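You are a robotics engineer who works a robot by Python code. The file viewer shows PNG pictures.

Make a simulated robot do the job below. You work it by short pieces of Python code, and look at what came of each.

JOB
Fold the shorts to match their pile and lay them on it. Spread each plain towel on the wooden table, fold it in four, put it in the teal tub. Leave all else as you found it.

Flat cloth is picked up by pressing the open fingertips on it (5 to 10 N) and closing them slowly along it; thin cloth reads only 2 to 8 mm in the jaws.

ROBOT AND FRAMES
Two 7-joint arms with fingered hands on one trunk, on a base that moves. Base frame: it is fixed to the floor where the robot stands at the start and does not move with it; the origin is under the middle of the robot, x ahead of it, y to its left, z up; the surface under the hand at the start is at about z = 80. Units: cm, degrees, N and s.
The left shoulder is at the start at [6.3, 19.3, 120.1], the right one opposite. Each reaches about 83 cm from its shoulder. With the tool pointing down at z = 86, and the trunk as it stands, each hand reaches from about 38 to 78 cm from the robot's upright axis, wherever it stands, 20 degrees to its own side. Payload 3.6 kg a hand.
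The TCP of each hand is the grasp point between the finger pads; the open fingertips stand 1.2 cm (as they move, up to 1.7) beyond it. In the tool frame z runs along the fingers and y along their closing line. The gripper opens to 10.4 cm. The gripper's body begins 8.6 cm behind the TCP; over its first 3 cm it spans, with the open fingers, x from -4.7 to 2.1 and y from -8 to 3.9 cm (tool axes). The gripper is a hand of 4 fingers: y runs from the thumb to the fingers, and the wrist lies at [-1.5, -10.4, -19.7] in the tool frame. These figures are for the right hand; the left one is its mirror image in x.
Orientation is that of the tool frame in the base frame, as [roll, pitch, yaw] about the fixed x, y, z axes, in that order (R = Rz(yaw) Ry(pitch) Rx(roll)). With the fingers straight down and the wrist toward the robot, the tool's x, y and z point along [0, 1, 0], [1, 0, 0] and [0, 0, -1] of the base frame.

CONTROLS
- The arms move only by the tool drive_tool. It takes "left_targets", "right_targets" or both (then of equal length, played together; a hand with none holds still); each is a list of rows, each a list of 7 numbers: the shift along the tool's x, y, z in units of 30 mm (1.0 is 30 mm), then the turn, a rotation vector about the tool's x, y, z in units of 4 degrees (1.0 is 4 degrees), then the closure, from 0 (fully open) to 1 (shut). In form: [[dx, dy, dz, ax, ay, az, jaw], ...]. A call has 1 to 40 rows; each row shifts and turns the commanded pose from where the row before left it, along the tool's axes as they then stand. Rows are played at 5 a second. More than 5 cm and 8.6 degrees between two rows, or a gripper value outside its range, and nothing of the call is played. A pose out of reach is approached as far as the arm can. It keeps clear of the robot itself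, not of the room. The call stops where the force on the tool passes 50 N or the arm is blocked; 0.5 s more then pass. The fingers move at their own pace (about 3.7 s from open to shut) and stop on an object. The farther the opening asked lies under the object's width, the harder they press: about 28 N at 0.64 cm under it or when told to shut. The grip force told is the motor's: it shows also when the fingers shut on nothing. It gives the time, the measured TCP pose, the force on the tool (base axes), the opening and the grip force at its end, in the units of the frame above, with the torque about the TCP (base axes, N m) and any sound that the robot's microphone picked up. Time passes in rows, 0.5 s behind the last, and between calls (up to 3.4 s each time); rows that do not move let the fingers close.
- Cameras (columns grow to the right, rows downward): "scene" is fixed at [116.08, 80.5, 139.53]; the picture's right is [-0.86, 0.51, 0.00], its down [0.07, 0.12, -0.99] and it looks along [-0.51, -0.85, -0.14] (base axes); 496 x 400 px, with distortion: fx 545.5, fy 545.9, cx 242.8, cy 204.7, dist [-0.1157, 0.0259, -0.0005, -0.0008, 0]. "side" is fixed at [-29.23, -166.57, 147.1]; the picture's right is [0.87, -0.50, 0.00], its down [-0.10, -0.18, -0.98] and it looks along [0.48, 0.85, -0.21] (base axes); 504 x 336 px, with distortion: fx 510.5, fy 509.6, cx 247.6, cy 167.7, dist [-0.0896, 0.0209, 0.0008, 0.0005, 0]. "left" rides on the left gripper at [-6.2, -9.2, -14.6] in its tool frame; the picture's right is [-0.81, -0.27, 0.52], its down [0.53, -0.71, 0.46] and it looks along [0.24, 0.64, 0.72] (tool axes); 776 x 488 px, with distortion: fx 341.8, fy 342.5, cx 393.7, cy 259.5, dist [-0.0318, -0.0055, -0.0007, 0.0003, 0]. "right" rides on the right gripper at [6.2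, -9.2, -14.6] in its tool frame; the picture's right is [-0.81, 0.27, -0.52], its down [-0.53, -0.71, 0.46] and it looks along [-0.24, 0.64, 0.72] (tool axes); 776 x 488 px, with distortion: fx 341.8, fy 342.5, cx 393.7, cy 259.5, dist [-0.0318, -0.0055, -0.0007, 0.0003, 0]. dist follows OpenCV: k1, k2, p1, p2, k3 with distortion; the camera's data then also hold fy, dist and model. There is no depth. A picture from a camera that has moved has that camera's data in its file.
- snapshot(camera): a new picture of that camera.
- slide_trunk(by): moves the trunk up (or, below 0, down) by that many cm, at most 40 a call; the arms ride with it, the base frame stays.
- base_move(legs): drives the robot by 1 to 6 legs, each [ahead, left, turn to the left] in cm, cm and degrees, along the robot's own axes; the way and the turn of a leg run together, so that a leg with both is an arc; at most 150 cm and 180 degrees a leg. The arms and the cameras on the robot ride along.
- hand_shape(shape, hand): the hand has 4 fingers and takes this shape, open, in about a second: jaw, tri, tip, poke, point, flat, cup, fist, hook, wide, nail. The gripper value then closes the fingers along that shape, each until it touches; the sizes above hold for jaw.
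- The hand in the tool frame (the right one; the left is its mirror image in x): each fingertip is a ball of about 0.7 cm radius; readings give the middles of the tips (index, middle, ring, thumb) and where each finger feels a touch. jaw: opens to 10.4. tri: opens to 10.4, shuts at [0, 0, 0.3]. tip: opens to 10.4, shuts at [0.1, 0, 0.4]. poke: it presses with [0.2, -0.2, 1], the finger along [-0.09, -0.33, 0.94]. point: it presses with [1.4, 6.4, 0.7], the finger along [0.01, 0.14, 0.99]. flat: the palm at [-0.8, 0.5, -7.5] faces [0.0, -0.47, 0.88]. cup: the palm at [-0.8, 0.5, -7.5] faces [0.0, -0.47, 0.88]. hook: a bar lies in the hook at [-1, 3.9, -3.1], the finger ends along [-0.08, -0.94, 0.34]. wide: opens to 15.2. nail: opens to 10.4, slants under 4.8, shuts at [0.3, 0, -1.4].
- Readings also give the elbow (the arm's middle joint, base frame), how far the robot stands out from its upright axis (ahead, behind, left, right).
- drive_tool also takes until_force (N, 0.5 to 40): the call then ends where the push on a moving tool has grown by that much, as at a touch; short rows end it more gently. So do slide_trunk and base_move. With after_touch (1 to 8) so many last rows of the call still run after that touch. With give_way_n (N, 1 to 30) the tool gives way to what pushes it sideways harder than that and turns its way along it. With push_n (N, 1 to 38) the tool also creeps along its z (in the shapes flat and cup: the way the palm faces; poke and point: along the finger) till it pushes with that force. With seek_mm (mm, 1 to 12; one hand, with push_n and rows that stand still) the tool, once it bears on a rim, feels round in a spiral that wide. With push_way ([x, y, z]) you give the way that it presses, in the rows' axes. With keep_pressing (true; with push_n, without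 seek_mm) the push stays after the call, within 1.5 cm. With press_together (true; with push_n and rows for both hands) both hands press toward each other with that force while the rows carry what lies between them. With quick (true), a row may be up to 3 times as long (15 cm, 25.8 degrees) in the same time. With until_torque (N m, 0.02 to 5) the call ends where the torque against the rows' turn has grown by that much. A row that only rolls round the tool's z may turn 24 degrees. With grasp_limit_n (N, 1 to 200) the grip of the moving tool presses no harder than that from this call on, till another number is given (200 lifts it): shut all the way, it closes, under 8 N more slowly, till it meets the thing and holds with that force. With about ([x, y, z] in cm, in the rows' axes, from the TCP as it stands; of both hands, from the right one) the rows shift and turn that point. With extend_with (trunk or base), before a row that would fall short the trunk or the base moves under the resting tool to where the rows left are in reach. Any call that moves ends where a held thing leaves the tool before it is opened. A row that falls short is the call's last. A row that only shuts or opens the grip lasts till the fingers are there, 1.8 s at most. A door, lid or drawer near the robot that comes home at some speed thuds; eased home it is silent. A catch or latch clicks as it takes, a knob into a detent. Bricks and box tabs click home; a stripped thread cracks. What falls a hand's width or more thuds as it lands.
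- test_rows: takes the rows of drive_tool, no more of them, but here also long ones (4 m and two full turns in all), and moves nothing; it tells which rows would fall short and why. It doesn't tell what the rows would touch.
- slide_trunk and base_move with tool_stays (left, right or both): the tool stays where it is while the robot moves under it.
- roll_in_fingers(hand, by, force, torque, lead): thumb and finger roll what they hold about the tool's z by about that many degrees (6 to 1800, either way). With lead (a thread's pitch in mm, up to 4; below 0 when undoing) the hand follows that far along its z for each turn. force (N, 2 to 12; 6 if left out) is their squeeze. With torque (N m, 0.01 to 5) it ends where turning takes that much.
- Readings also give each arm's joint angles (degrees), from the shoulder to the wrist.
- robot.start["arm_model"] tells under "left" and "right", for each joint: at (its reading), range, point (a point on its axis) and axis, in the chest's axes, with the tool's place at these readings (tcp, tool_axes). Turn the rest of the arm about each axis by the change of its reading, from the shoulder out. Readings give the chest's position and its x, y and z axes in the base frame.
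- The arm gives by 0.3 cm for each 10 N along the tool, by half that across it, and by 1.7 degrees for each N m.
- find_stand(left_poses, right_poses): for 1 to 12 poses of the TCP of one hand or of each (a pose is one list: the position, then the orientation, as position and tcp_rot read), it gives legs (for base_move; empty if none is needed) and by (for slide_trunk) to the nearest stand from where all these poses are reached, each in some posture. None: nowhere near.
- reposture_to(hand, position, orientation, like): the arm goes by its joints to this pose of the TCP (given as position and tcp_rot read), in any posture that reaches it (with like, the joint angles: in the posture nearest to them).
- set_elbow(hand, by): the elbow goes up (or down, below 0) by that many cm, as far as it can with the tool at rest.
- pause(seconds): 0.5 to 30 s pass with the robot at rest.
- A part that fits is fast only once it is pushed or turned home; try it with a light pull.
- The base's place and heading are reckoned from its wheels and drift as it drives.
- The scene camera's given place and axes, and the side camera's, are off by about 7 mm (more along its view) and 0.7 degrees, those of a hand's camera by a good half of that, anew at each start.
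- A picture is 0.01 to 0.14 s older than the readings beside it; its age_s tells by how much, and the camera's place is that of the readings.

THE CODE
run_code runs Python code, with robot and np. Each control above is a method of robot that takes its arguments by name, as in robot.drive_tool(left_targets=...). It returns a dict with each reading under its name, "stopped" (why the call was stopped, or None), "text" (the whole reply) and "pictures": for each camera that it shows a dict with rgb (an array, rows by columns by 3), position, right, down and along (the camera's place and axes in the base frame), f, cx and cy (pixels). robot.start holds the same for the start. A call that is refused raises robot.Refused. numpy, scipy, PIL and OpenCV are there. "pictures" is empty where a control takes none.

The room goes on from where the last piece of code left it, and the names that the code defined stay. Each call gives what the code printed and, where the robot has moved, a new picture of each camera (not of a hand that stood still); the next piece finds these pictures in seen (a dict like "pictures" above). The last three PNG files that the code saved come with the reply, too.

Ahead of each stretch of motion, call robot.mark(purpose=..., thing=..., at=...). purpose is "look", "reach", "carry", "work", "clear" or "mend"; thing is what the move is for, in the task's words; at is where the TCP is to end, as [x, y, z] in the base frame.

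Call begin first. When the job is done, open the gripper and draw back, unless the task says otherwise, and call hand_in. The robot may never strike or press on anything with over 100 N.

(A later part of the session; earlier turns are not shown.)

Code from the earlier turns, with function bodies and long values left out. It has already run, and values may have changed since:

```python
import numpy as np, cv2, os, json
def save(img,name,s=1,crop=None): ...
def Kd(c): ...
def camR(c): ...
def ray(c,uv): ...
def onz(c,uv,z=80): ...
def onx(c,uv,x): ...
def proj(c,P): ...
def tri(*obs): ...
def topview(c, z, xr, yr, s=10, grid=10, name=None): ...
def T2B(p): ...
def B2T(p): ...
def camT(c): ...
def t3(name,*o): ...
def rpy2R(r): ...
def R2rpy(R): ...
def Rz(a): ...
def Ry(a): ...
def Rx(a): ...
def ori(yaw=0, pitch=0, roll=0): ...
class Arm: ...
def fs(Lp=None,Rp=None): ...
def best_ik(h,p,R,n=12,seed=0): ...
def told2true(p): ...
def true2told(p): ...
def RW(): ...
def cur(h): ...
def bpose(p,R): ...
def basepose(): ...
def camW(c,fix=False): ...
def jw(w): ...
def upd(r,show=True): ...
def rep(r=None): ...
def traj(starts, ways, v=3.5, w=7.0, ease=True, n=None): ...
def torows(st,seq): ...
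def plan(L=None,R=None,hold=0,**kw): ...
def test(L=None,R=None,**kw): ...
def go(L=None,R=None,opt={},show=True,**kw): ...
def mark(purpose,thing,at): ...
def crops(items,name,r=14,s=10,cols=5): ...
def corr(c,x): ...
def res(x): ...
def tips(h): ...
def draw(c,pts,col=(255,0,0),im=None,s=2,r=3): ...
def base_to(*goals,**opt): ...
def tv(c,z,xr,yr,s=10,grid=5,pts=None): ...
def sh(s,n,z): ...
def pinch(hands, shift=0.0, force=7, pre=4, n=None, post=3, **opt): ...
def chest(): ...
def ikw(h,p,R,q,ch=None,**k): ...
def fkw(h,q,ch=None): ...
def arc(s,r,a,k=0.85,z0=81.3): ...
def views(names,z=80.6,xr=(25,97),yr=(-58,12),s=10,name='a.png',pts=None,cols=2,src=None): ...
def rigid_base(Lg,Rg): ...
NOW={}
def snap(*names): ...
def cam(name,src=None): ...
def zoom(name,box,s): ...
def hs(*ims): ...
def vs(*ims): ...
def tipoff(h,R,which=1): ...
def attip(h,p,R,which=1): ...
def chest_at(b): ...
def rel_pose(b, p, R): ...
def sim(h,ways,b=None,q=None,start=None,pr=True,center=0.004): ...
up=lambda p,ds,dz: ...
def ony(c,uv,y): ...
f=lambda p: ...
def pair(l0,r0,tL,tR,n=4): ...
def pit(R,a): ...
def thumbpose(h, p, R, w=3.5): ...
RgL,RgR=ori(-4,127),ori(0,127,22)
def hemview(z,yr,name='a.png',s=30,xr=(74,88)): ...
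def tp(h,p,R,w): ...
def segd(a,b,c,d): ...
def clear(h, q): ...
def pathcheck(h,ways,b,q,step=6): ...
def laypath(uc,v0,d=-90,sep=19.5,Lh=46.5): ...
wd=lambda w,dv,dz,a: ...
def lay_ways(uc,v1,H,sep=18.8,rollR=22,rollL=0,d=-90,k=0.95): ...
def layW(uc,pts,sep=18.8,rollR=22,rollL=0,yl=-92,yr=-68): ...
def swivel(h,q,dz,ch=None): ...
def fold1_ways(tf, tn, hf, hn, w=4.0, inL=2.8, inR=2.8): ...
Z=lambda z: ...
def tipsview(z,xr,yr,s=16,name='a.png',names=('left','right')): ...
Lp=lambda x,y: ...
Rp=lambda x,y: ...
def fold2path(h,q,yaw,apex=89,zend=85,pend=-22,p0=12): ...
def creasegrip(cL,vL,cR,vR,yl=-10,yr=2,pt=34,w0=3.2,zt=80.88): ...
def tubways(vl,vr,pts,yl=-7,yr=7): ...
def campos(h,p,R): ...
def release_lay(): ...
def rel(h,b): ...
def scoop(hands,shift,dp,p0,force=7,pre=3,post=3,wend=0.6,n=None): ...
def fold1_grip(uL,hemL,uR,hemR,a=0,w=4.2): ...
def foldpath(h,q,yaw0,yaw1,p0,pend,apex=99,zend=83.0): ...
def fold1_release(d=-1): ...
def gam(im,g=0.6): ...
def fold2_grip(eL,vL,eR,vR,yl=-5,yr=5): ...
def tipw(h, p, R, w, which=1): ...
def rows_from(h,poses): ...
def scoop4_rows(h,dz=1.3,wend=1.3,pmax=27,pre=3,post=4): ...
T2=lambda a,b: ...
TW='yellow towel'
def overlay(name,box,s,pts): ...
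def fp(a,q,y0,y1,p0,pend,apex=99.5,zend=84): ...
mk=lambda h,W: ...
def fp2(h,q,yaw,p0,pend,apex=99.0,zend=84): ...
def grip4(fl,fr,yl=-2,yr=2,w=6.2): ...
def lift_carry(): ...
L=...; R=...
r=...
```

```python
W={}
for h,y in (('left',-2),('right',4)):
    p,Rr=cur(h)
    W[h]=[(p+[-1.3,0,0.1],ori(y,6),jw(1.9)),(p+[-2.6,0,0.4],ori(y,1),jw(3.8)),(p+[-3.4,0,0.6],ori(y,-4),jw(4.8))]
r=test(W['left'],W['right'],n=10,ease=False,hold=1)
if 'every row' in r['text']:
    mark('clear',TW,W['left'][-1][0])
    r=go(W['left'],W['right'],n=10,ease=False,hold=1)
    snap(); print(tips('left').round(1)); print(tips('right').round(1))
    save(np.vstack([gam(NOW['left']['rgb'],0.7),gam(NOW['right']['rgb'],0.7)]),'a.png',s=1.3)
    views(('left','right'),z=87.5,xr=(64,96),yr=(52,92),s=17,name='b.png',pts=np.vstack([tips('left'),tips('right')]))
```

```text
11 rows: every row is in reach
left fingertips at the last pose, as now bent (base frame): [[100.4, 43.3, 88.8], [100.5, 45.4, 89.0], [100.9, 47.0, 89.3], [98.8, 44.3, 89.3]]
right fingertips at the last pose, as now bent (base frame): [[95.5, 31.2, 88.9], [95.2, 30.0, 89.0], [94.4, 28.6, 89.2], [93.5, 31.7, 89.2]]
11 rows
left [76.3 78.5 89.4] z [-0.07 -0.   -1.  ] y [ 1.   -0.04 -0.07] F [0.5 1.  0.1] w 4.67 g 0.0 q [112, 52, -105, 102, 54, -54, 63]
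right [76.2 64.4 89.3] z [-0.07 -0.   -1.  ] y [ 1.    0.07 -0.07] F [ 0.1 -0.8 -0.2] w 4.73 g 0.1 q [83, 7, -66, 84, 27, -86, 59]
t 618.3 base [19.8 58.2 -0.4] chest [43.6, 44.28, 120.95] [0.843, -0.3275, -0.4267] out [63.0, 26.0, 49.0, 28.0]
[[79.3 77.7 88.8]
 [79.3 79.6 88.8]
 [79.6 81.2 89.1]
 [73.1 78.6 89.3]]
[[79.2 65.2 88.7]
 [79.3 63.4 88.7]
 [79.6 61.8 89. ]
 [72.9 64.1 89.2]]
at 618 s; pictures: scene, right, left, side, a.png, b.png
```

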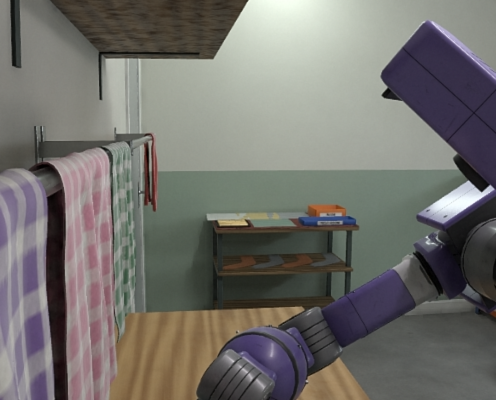

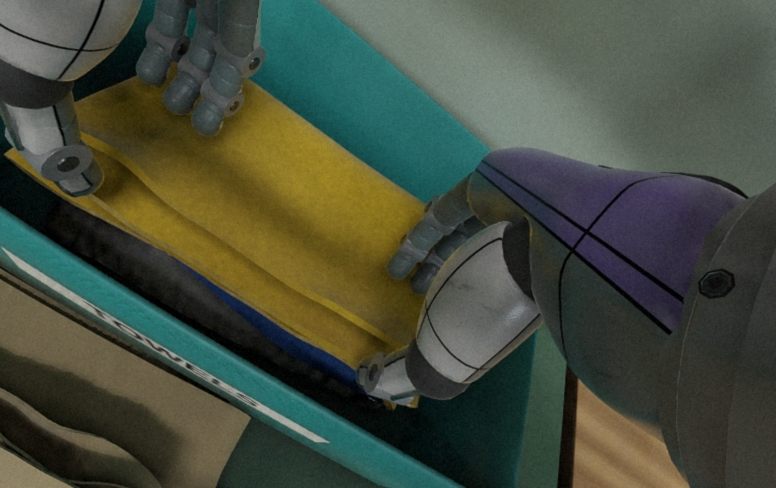

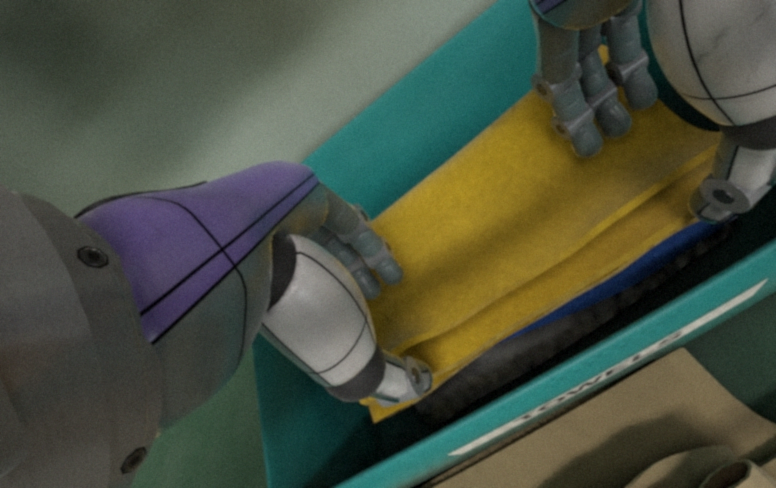

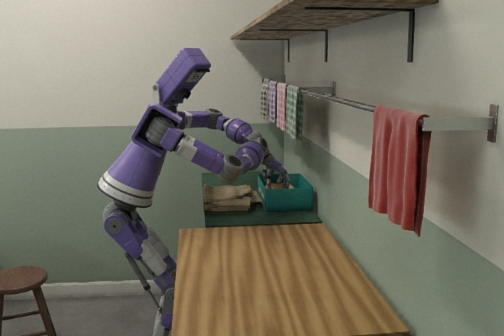

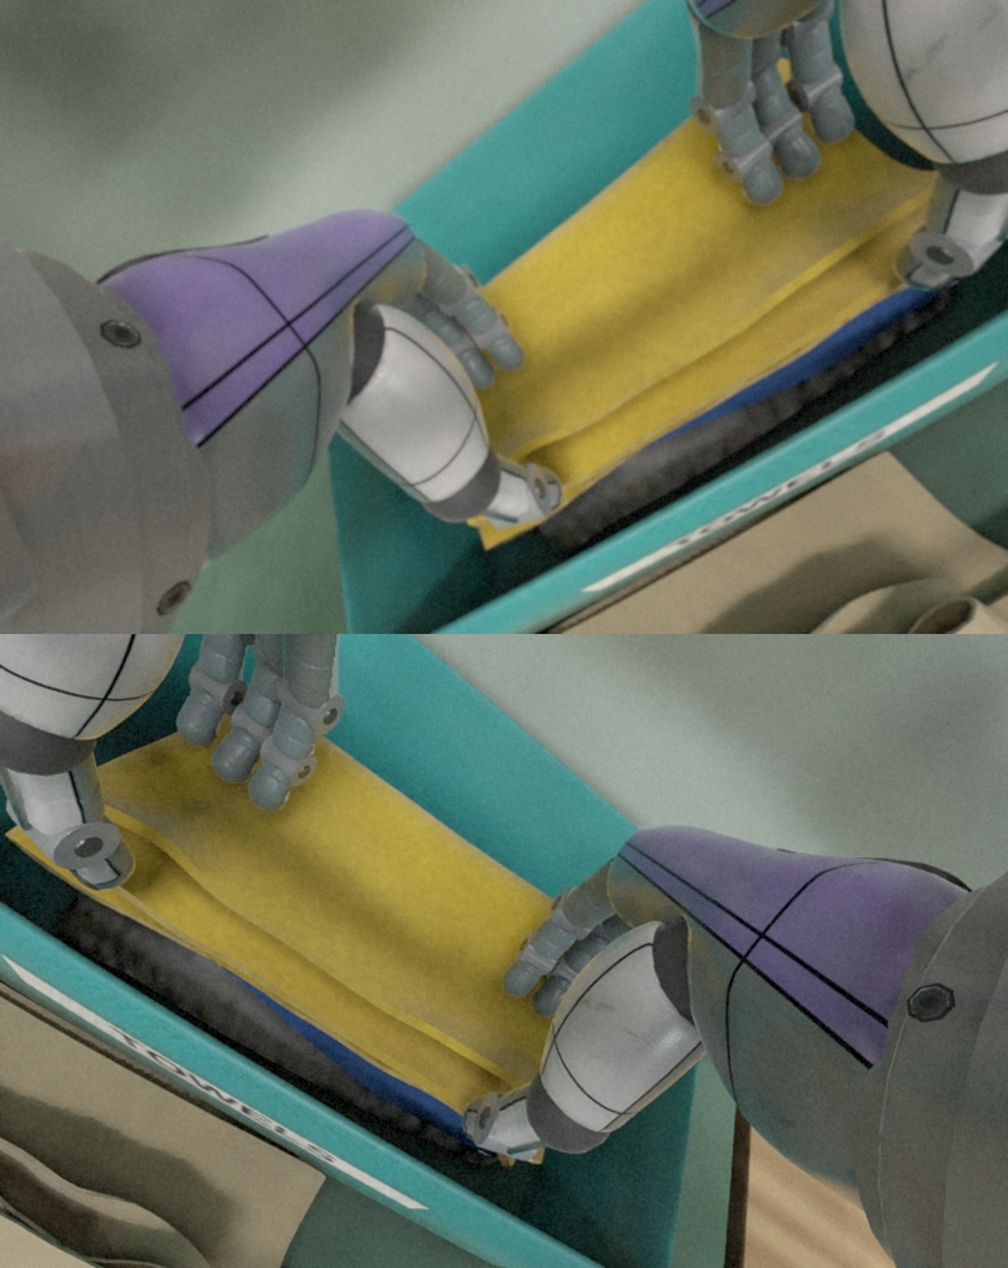

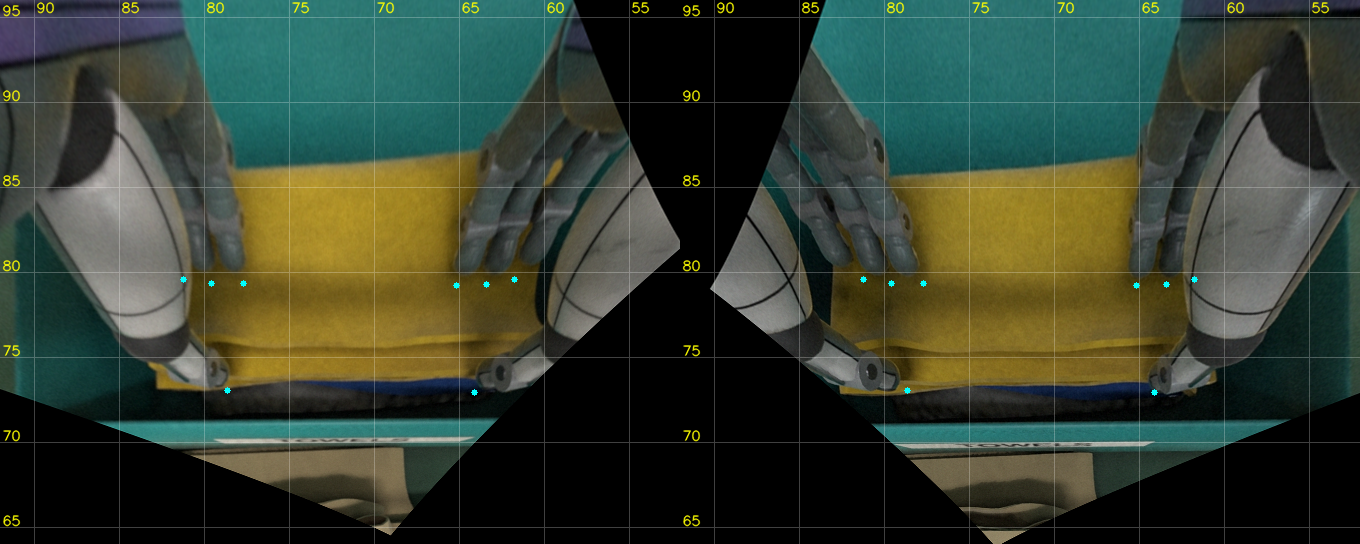

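```python
W={}
for h,y,dv in (('left',-2,-0.5),('right',4,-2.5)):
    p,Rr=cur(h)
    W[h]=[(p+[-0.2,0,1.6],ori(y,-6),jw(4.8)),(p+[-0.2,0,5],ori(y,-3),jw(4.4)),(p+[-2,dv,11.5],ori(y,10),jw(3.5))]
r=test(W['left'],W['right'],v=2.0)
if 'every row' in r['text']:
    mark('clear',TW,W['left'][-1][0])
    r=go(W['left'],W['right'],v=2.0)
    snap()
    save(np.vstack([gam(NOW['left']['rgb'],0.7),gam(NOW['right']['rgb'],0.7)]),'a.png',s=1.3)
    views(('left','right'),z=88.5,xr=(64,96),yr=(52,92),s=17,name='b.png')
vc=-60.7; b=(15.5,-68.5,0)
for h,sg,Rg in (('left',1,RgL),('right',-1,RgR)):
    ways=[((70,vc+sg*10.5,106),ori(-sg*16,62)),((71.5,vc+sg*9.5,111),ori(-sg*6,125)),thumbpose(h,(81.5,vc+sg*8,110.5),Rg),thumbpose(h,(82.5,vc+sg*8.6,115),Rg),((76,vc+sg*8.6,119),ori(-4 if sg>0 else 0,115,0 if sg>0 else 22)),((70.5,vc+sg*8.7,133),ori(-4 if sg>0 else 0,85,0 if sg>0 else 22))]
    sim(h,ways,b=b)
```

```text
8 rows: every row is in reach
left fingertips at the last pose, as now bent (base frame): [[100.0, 43.1, 101.0], [100.7, 44.7, 101.0], [101.3, 46.2, 101.4], [94.5, 46.0, 100.0]]
right fingertips at the last pose, as now bent (base frame): [[94.8, 29.5, 101.0], [94.3, 27.9, 101.0], [93.8, 26.2, 101.4], [88.7, 30.7, 100.0]]
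8 rows
left [ 74.3  78.  100.9] z [ 0.17  0.   -0.99] y [ 0.99 -0.02  0.17] F [ 0.4  0.3 -0.2] w 3.5 g 0.1 q [121, 61, -100, 121, 46, -64, 72]
right [ 74.3  61.9 100.9] z [ 0.17  0.01 -0.99] y [0.98 0.07 0.17] F [ 0.   0.2 -0.2] w 3.64 g 0.0 q [88, 14, -63, 107, 23, -98, 64]
t 620.4 base [19.8 58.2 -0.4] chest [43.61, 44.27, 120.95] [0.843, -0.3275, -0.4267] out [60.0, 26.0, 52.0, 31.0]
  left [ 70. -50. 106.] q [92, 72, -94, 129, -50, -50, 120] err 0.0 elbow [ 33. -20. 115.]
  left [ 72. -51. 111.] q [78, 40, -88, 82, -105, -101, 142] err 0.0 elbow [ 42. -31. 104.]
  left [ 80. -53. 112.] q [83, 24, -84, 54, -103, -99, 154] err 0.0 elbow [ 47. -39. 104.]
  left [ 81. -52. 117.] q [86, 28, -83, 60, -101, -94, 152] err 0.0 elbow [ 47. -37. 106.]
  left [ 76. -52. 119.] q [84, 44, -81, 94, -93, -82, 133] err 0.0 elbow [ 43. -30. 108.]
  left [ 70. -52. 133.] q [103, 61, -67, 135, -25, -65, 90] err 0.0 elbow [ 39. -23. 118.]
  right [ 70. -71. 106.] q [71, 42, -71, 127, -39, -61, 85] err 0.0 elbow [  40. -106.  103.]
  right [ 72. -70. 111.] q [70, 17, -74, 74, -118, -89, 133] err 0.0 elbow [ 44. -94.  99.]
  right [ 80. -69. 112.] q [83, 11, -80, 44, -122, -88, 160] err 0.0 elbow [ 48. -91. 104.]
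  right [ 81. -69. 117.] q [87, 15, -79, 51, -119, -83, 158] err 0.0 elbow [ 49. -93. 106.]
  right [ 76. -69. 119.] q [82, 29, -75, 88, -107, -65, 140] err 0.0 elbow [  46. -100.  105.]
  right [ 70. -69. 133.] q [96, 37, -60, 127, -26, -57, 83] err 0.0 elbow [  47. -104.  113.]
at 620 s; pictures: scene, right, left, side, a.png, b.png
```

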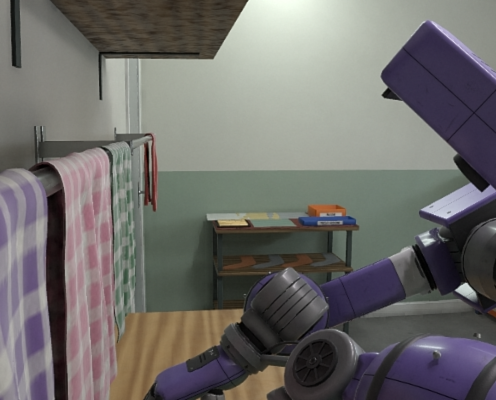

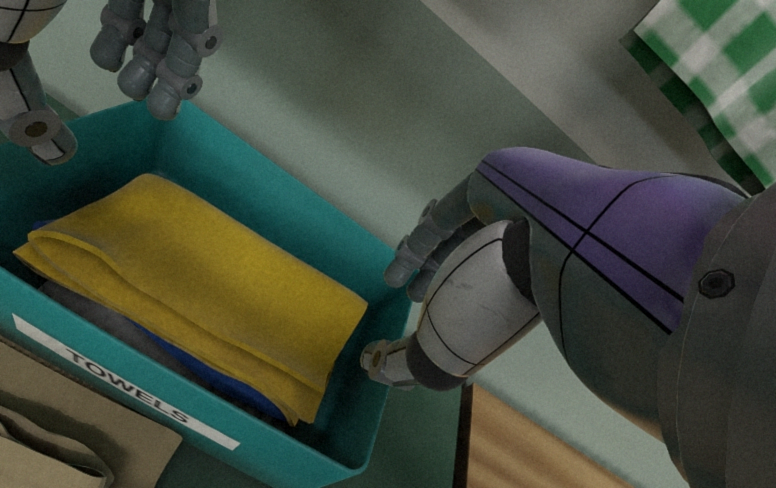

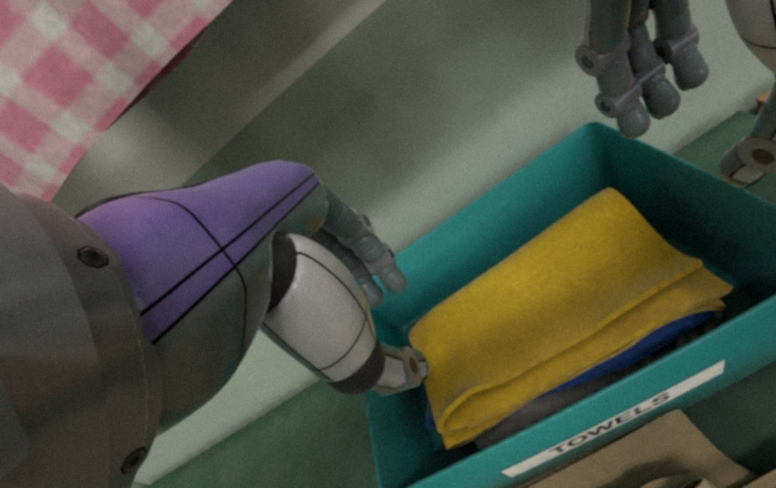

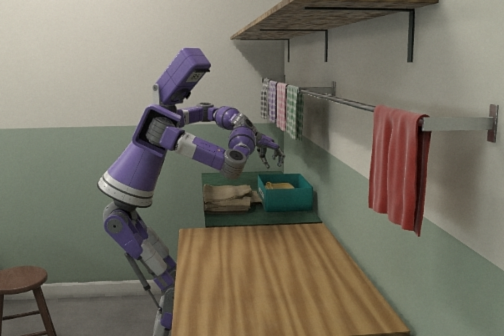

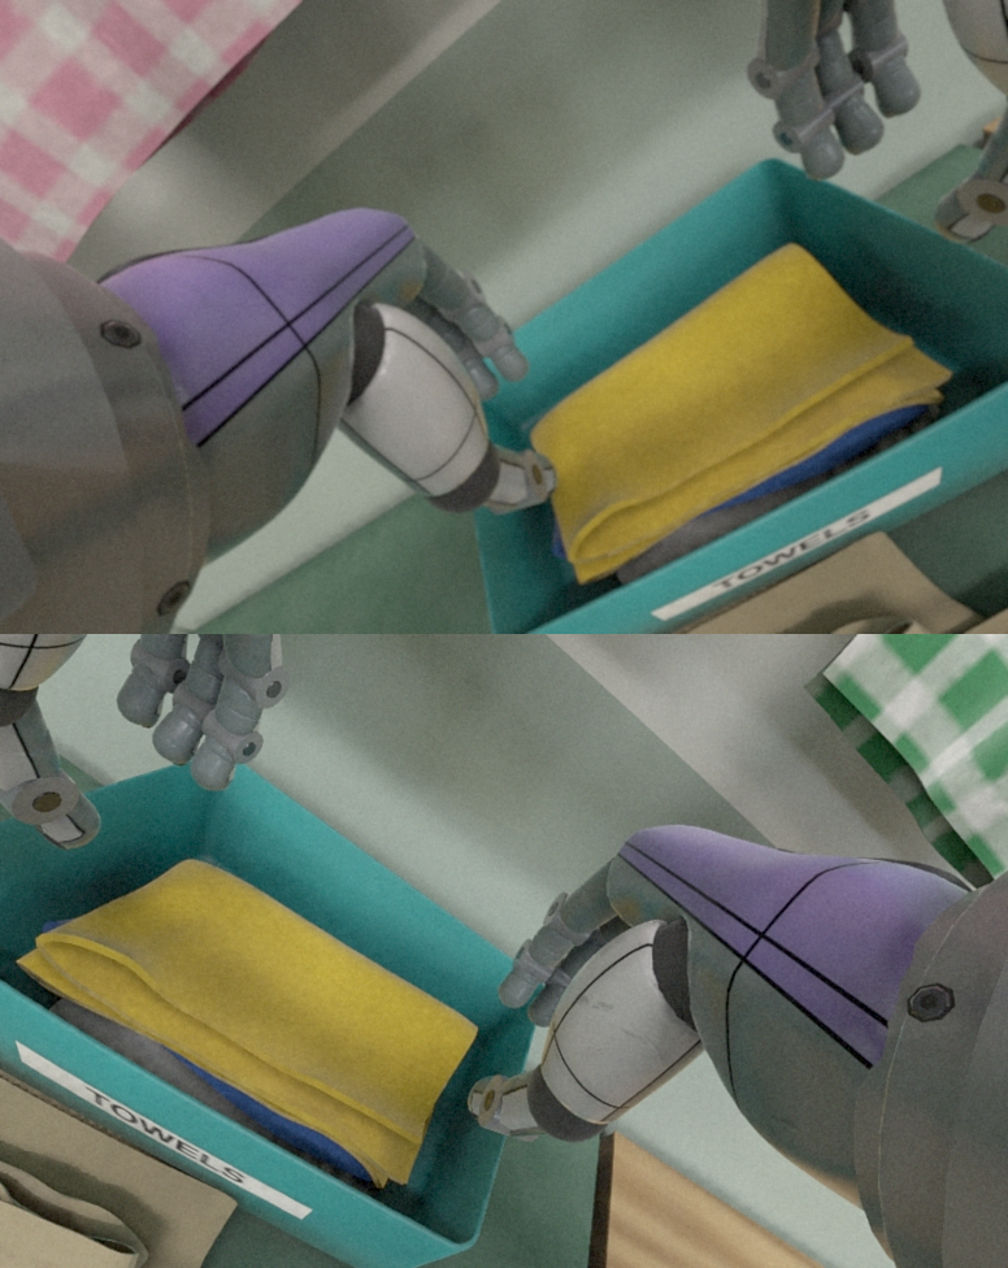

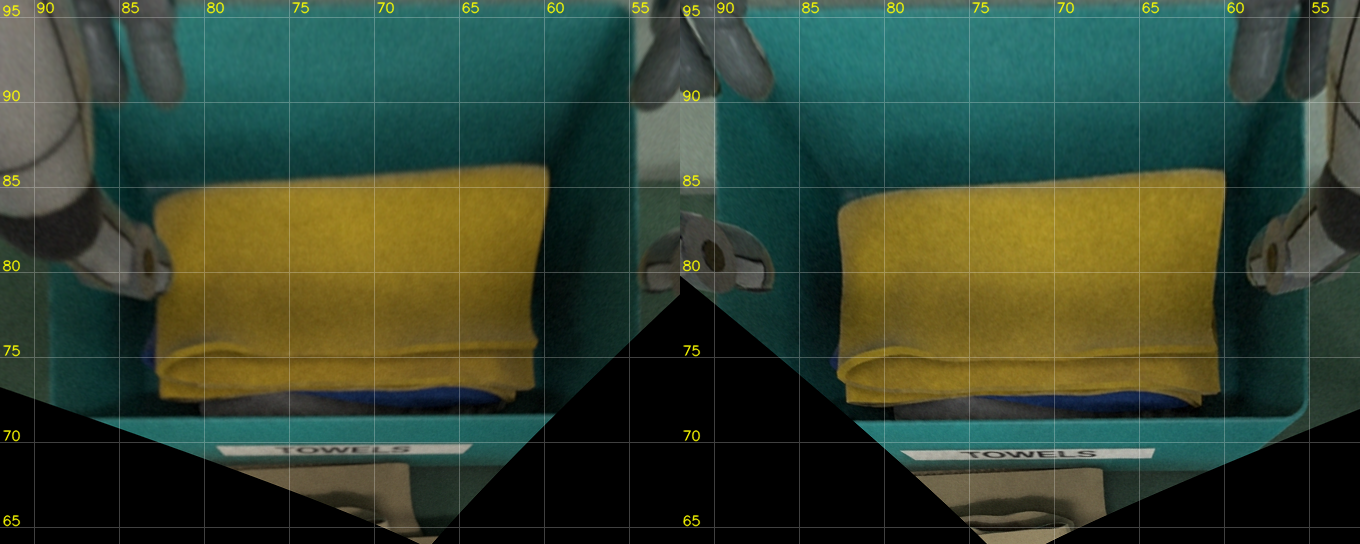

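```python
TW='red towel'
mark('reach',TW,(81,-52,116))
r=base_to((8.3,52,0),(7.8,15,0),(7.5,-57,0),(15.5,-68.5,0))
snap()
save(np.vstack([gam(NOW['left']['rgb'],0.7),gam(NOW['right']['rgb'],0.7)]),'a.png',s=1.0)
```

```text
left [ 69.9 -47.1 100.9] z [ 0.17  0.   -0.99] y [ 0.99 -0.01  0.17] F [ 0.4  0.4 -0.2] w 3.5 g 0.2 q [121, 61, -100, 121, 46, -64, 72]
right [ 70.2 -63.2 100.8] z [ 0.17  0.01 -0.99] y [0.98 0.09 0.17] F [-0.   0.3  0. ] w 3.67 g 0.0 q [88, 14, -63, 107, 23, -98, 63]
t 633.0 base [ 15.8 -68.    0.9] chest [-4.87, -72.17, 120.95] [0.849, -0.3112, -0.4269] out [60.0, 26.0, 52.0, 31.0]
at 633 s; pictures: scene, right, left, side, a.png
```

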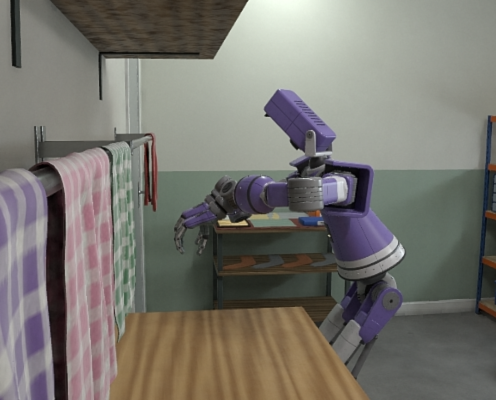

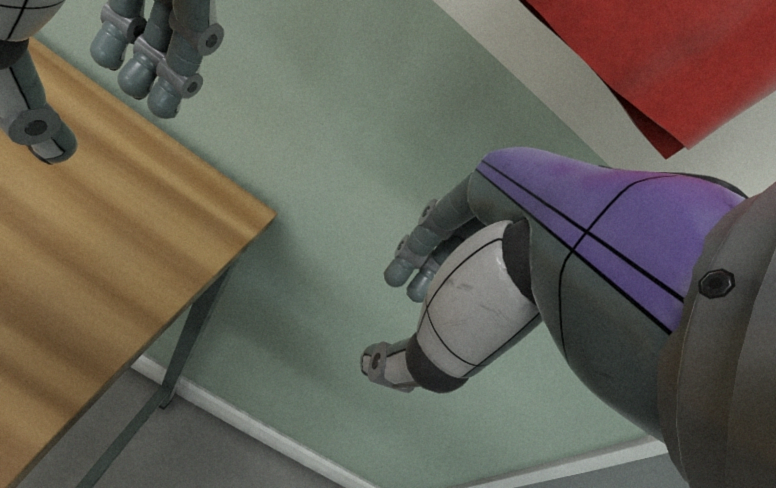

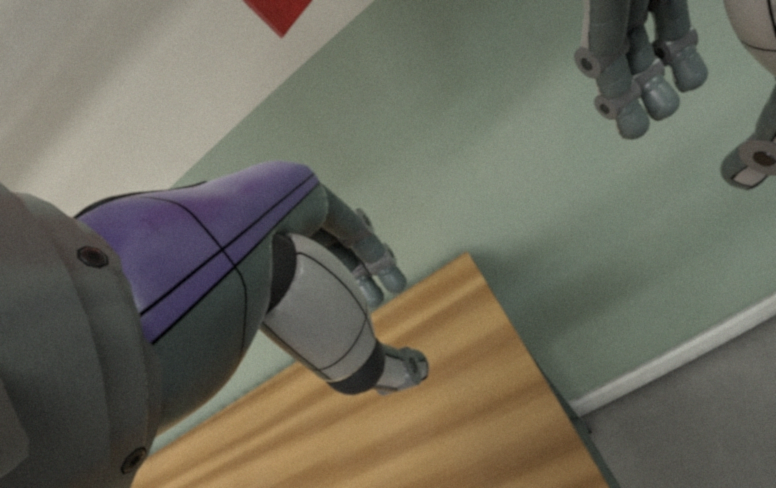

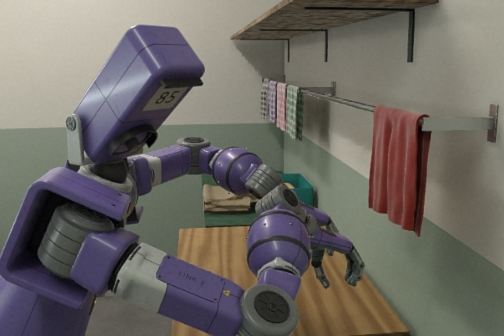

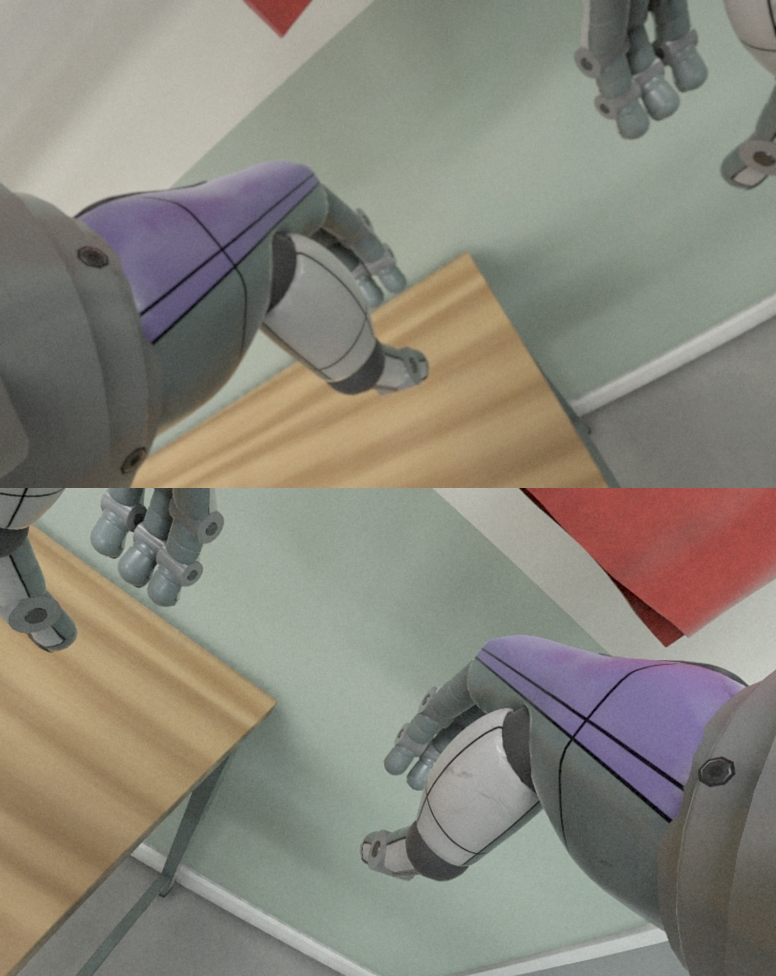

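```python
pl_=onz(cam('left'),(283,37),113.9); pr_=onz(cam('right'),(687,148),113.9); print(pl_,pr_, onz(cam('left'),(470,254),80.1), onz(cam('right'),(276,215),80.1))
print(tri((cam('left'),(283,37)),(cam('side'),(369,207))), tri((cam('right'),(687,148)),(cam('side'),(414,230))))
```

```text
[ 64.61836326 -52.43436592 113.9       ] [ 65.99613219 -62.52407752 113.9       ] [ 92.96070571 -50.57426138  80.1       ] [ 93.22047968 -50.30689137  80.1       ]
(array([ 80.5, -50.5, 113.2]), [0.21, 0.21]) (array([ 82.3, -71.9, 114.7]), [0.39, 0.39])
at 633 s; pictures: none, as the robot has not moved
```

```python
vc=-60.3
L=[((70.0,vc+11.5,106),ori(-14,62),jw(3.5)),((72,vc+9,112),ori(-6,125),jw(3.5))]
R=[((70.0,vc-8,106),ori(14,62),jw(3.5)),((72,vc-9,112),ori(6,125,4),jw(3.5))]
r=test(L,R)
if 'every row' in r['text']:
    mark('reach',TW,(81,vc+8.6,117))
    r=go(L,R)
    snap(); hemview(113.9,(-79,-41),s=30)
    save(np.vstack([gam(NOW['left']['rgb'],0.7),gam(NOW['right']['rgb'],0.7)]),'b.png',s=1.3)
```

```text
19 rows: every row is in reach
left fingertips at the last pose, as now bent (base frame): [[48.1, -75.2, 114.3], [48.8, -73.7, 114.3], [49.3, -72.1, 114.1], [50.9, -76.0, 110.1]]
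right fingertips at the last pose, as now bent (base frame): [[41.9, -91.1, 114.3], [41.6, -92.8, 114.4], [40.9, -94.4, 114.2], [44.6, -92.4, 110.1]]
19 rows
left [ 72.  -51.3 112. ] z [ 0.81 -0.09  0.57] y [-0.57  0.06  0.82] F [-0.1  0.2 -0.2] w 3.5 g 0.1 q [82, 38, -92, 83, -102, -102, 140]
right [ 71.9 -69.3 112. ] z [0.81 0.16 0.57] y [-0.57 -0.06  0.82] F [0.4 0.3 1. ] w 3.67 g 0.0 q [75, 21, -81, 77, -114, -90, 133]
t 637.4 base [ 15.8 -68.    0.9] chest [-4.88, -72.14, 120.91] [0.8488, -0.3113, -0.4273] out [59.0, 26.0, 43.0, 35.0]
at 637 s; pictures: scene, right, left, side, a.png, b.png
```

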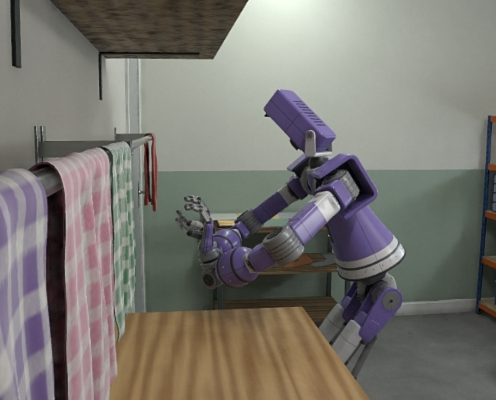

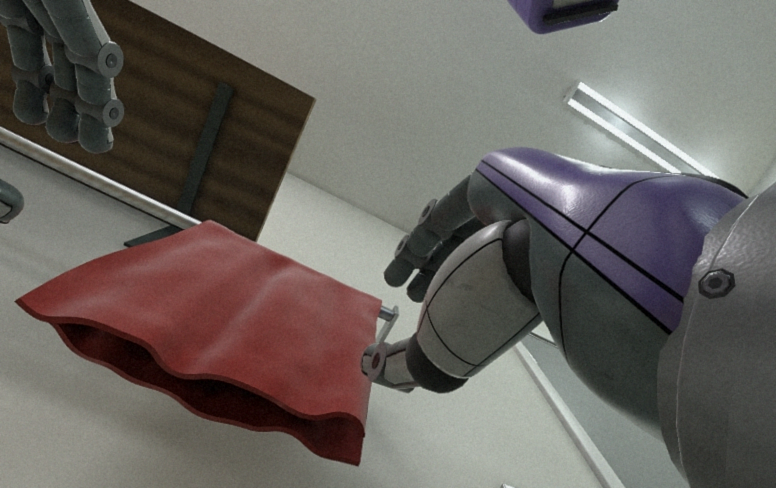

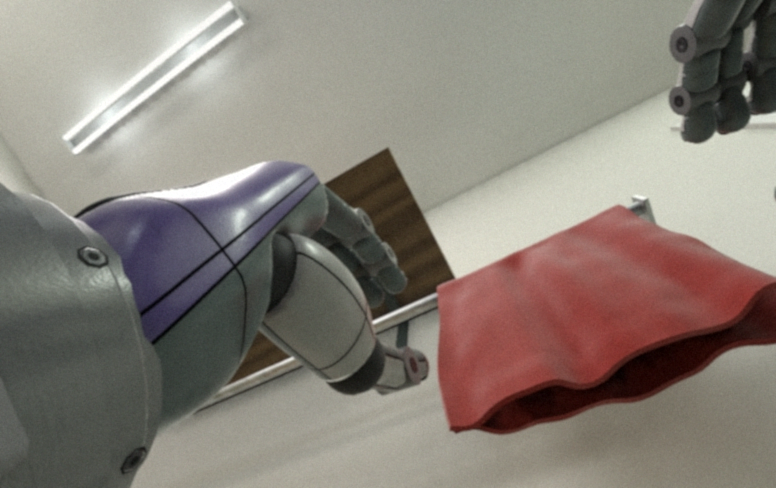

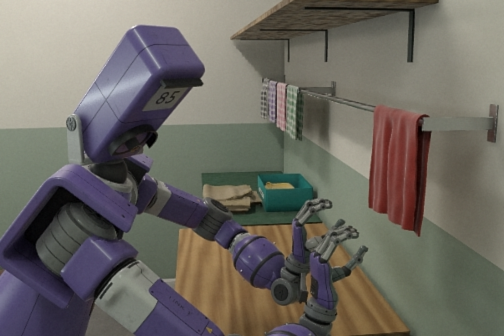

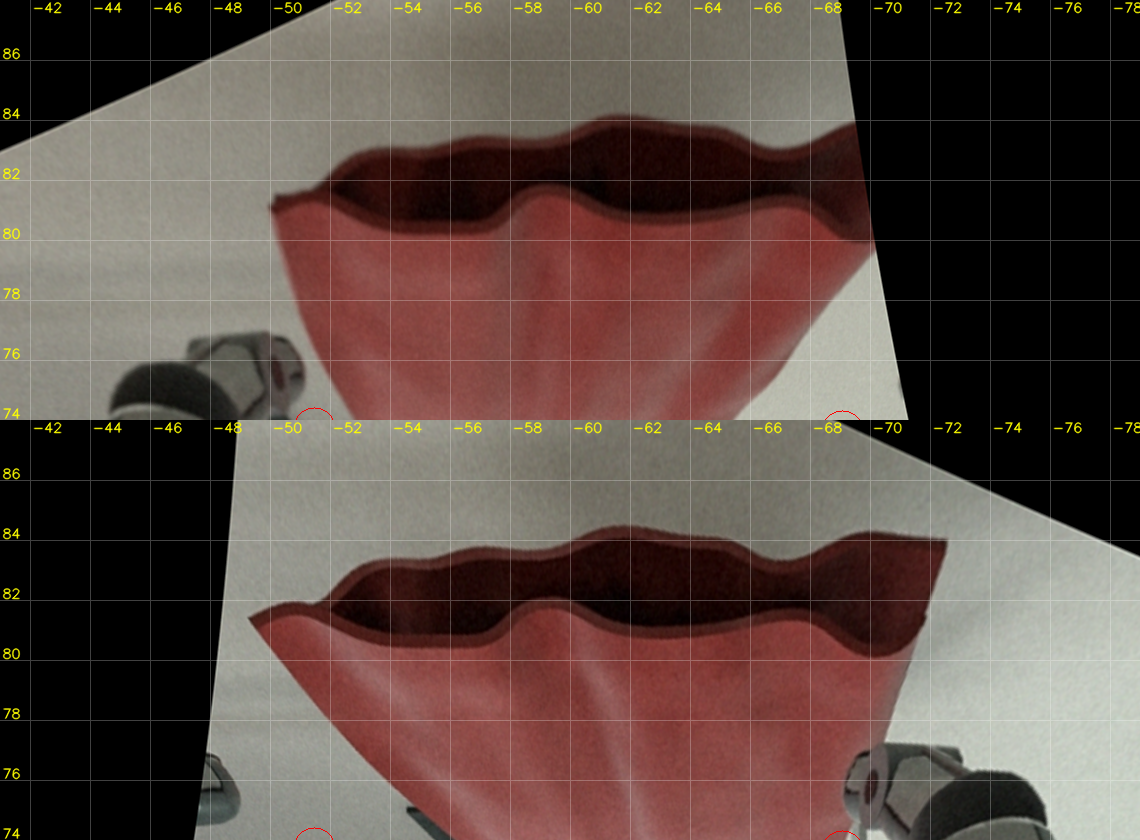

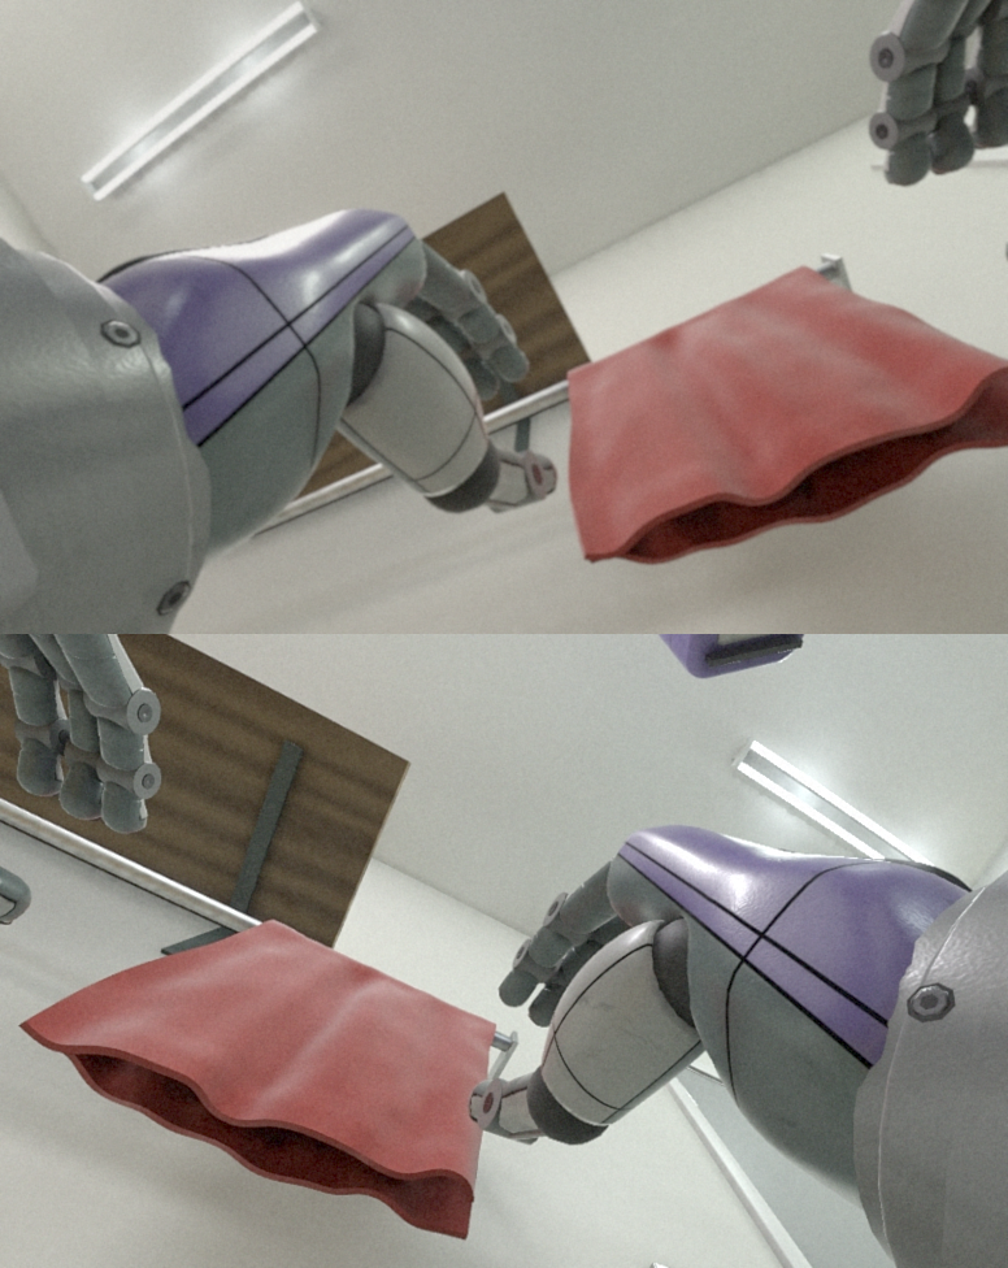

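```python
Rg2=ori(0,127,18)
L=[tp('left',(79.0,-54.0,111.2),RgL,3.5),tp('left',(81.7,-54.6,112.3),RgL,3.5)]
R=[tp('right',(79.0,-69.6,111.2),Rg2,3.5),tp('right',(81.9,-69.6,112.3),Rg2,3.5)]
r=test(L,R,v=1.8)
if 'every row' in r['text']:
    r=go(L,R,v=1.8)
    snap(); print(tips('left').round(1),tips('right').round(1)); hemview(113.9,(-78,-44),s=30,xr=(75,89))
    save(np.vstack([gam(NOW['left']['rgb'],0.7),gam(NOW['right']['rgb'],0.7)]),'b.png',s=1.3)
```

```text
7 rows: every row is in reach
left fingertips at the last pose, as now bent (base frame): [[54.4, -81.0, 116.4], [55.1, -79.5, 116.4], [55.5, -77.9, 116.1], [57.4, -81.7, 112.2]]
right fingertips at the last pose, as now bent (base frame): [[49.5, -94.2, 116.3], [49.3, -95.9, 116.6], [48.8, -97.5, 116.7], [52.2, -95.9, 112.3]]
7 rows
left [ 80.  -54.5 114.2] z [ 0.79 -0.05  0.6 ] y [-0.6   0.04  0.8 ] F [-0.1  0.1 -0.3] w 3.5 g 0.0 q [87, 22, -89, 57, -99, -99, 149]
right [ 80.2 -69.7 114.2] z [0.76 0.31 0.57] y [-0.6 -0.   0.8] F [ 0.2 -0.2  1.2] w 3.67 g 0.1 q [85, 15, -82, 52, -115, -88, 154]
t 639.3 base [ 15.8 -68.    0.9] chest [-4.88, -72.14, 120.94] [0.849, -0.3113, -0.4269] out [67.0, 26.0, 35.0, 32.0]
[[ 78.8 -55.  116.4]
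 [ 78.9 -53.3 116.4]
 [ 78.7 -51.7 116.1]
 [ 81.8 -54.6 112.3]] [[ 78.9 -69.  116.3]
 [ 79.3 -70.6 116.6]
 [ 79.5 -72.4 116.7]
 [ 82.  -69.6 112.4]]
at 639 s; pictures: scene, right, left, side, a.png, b.png
```

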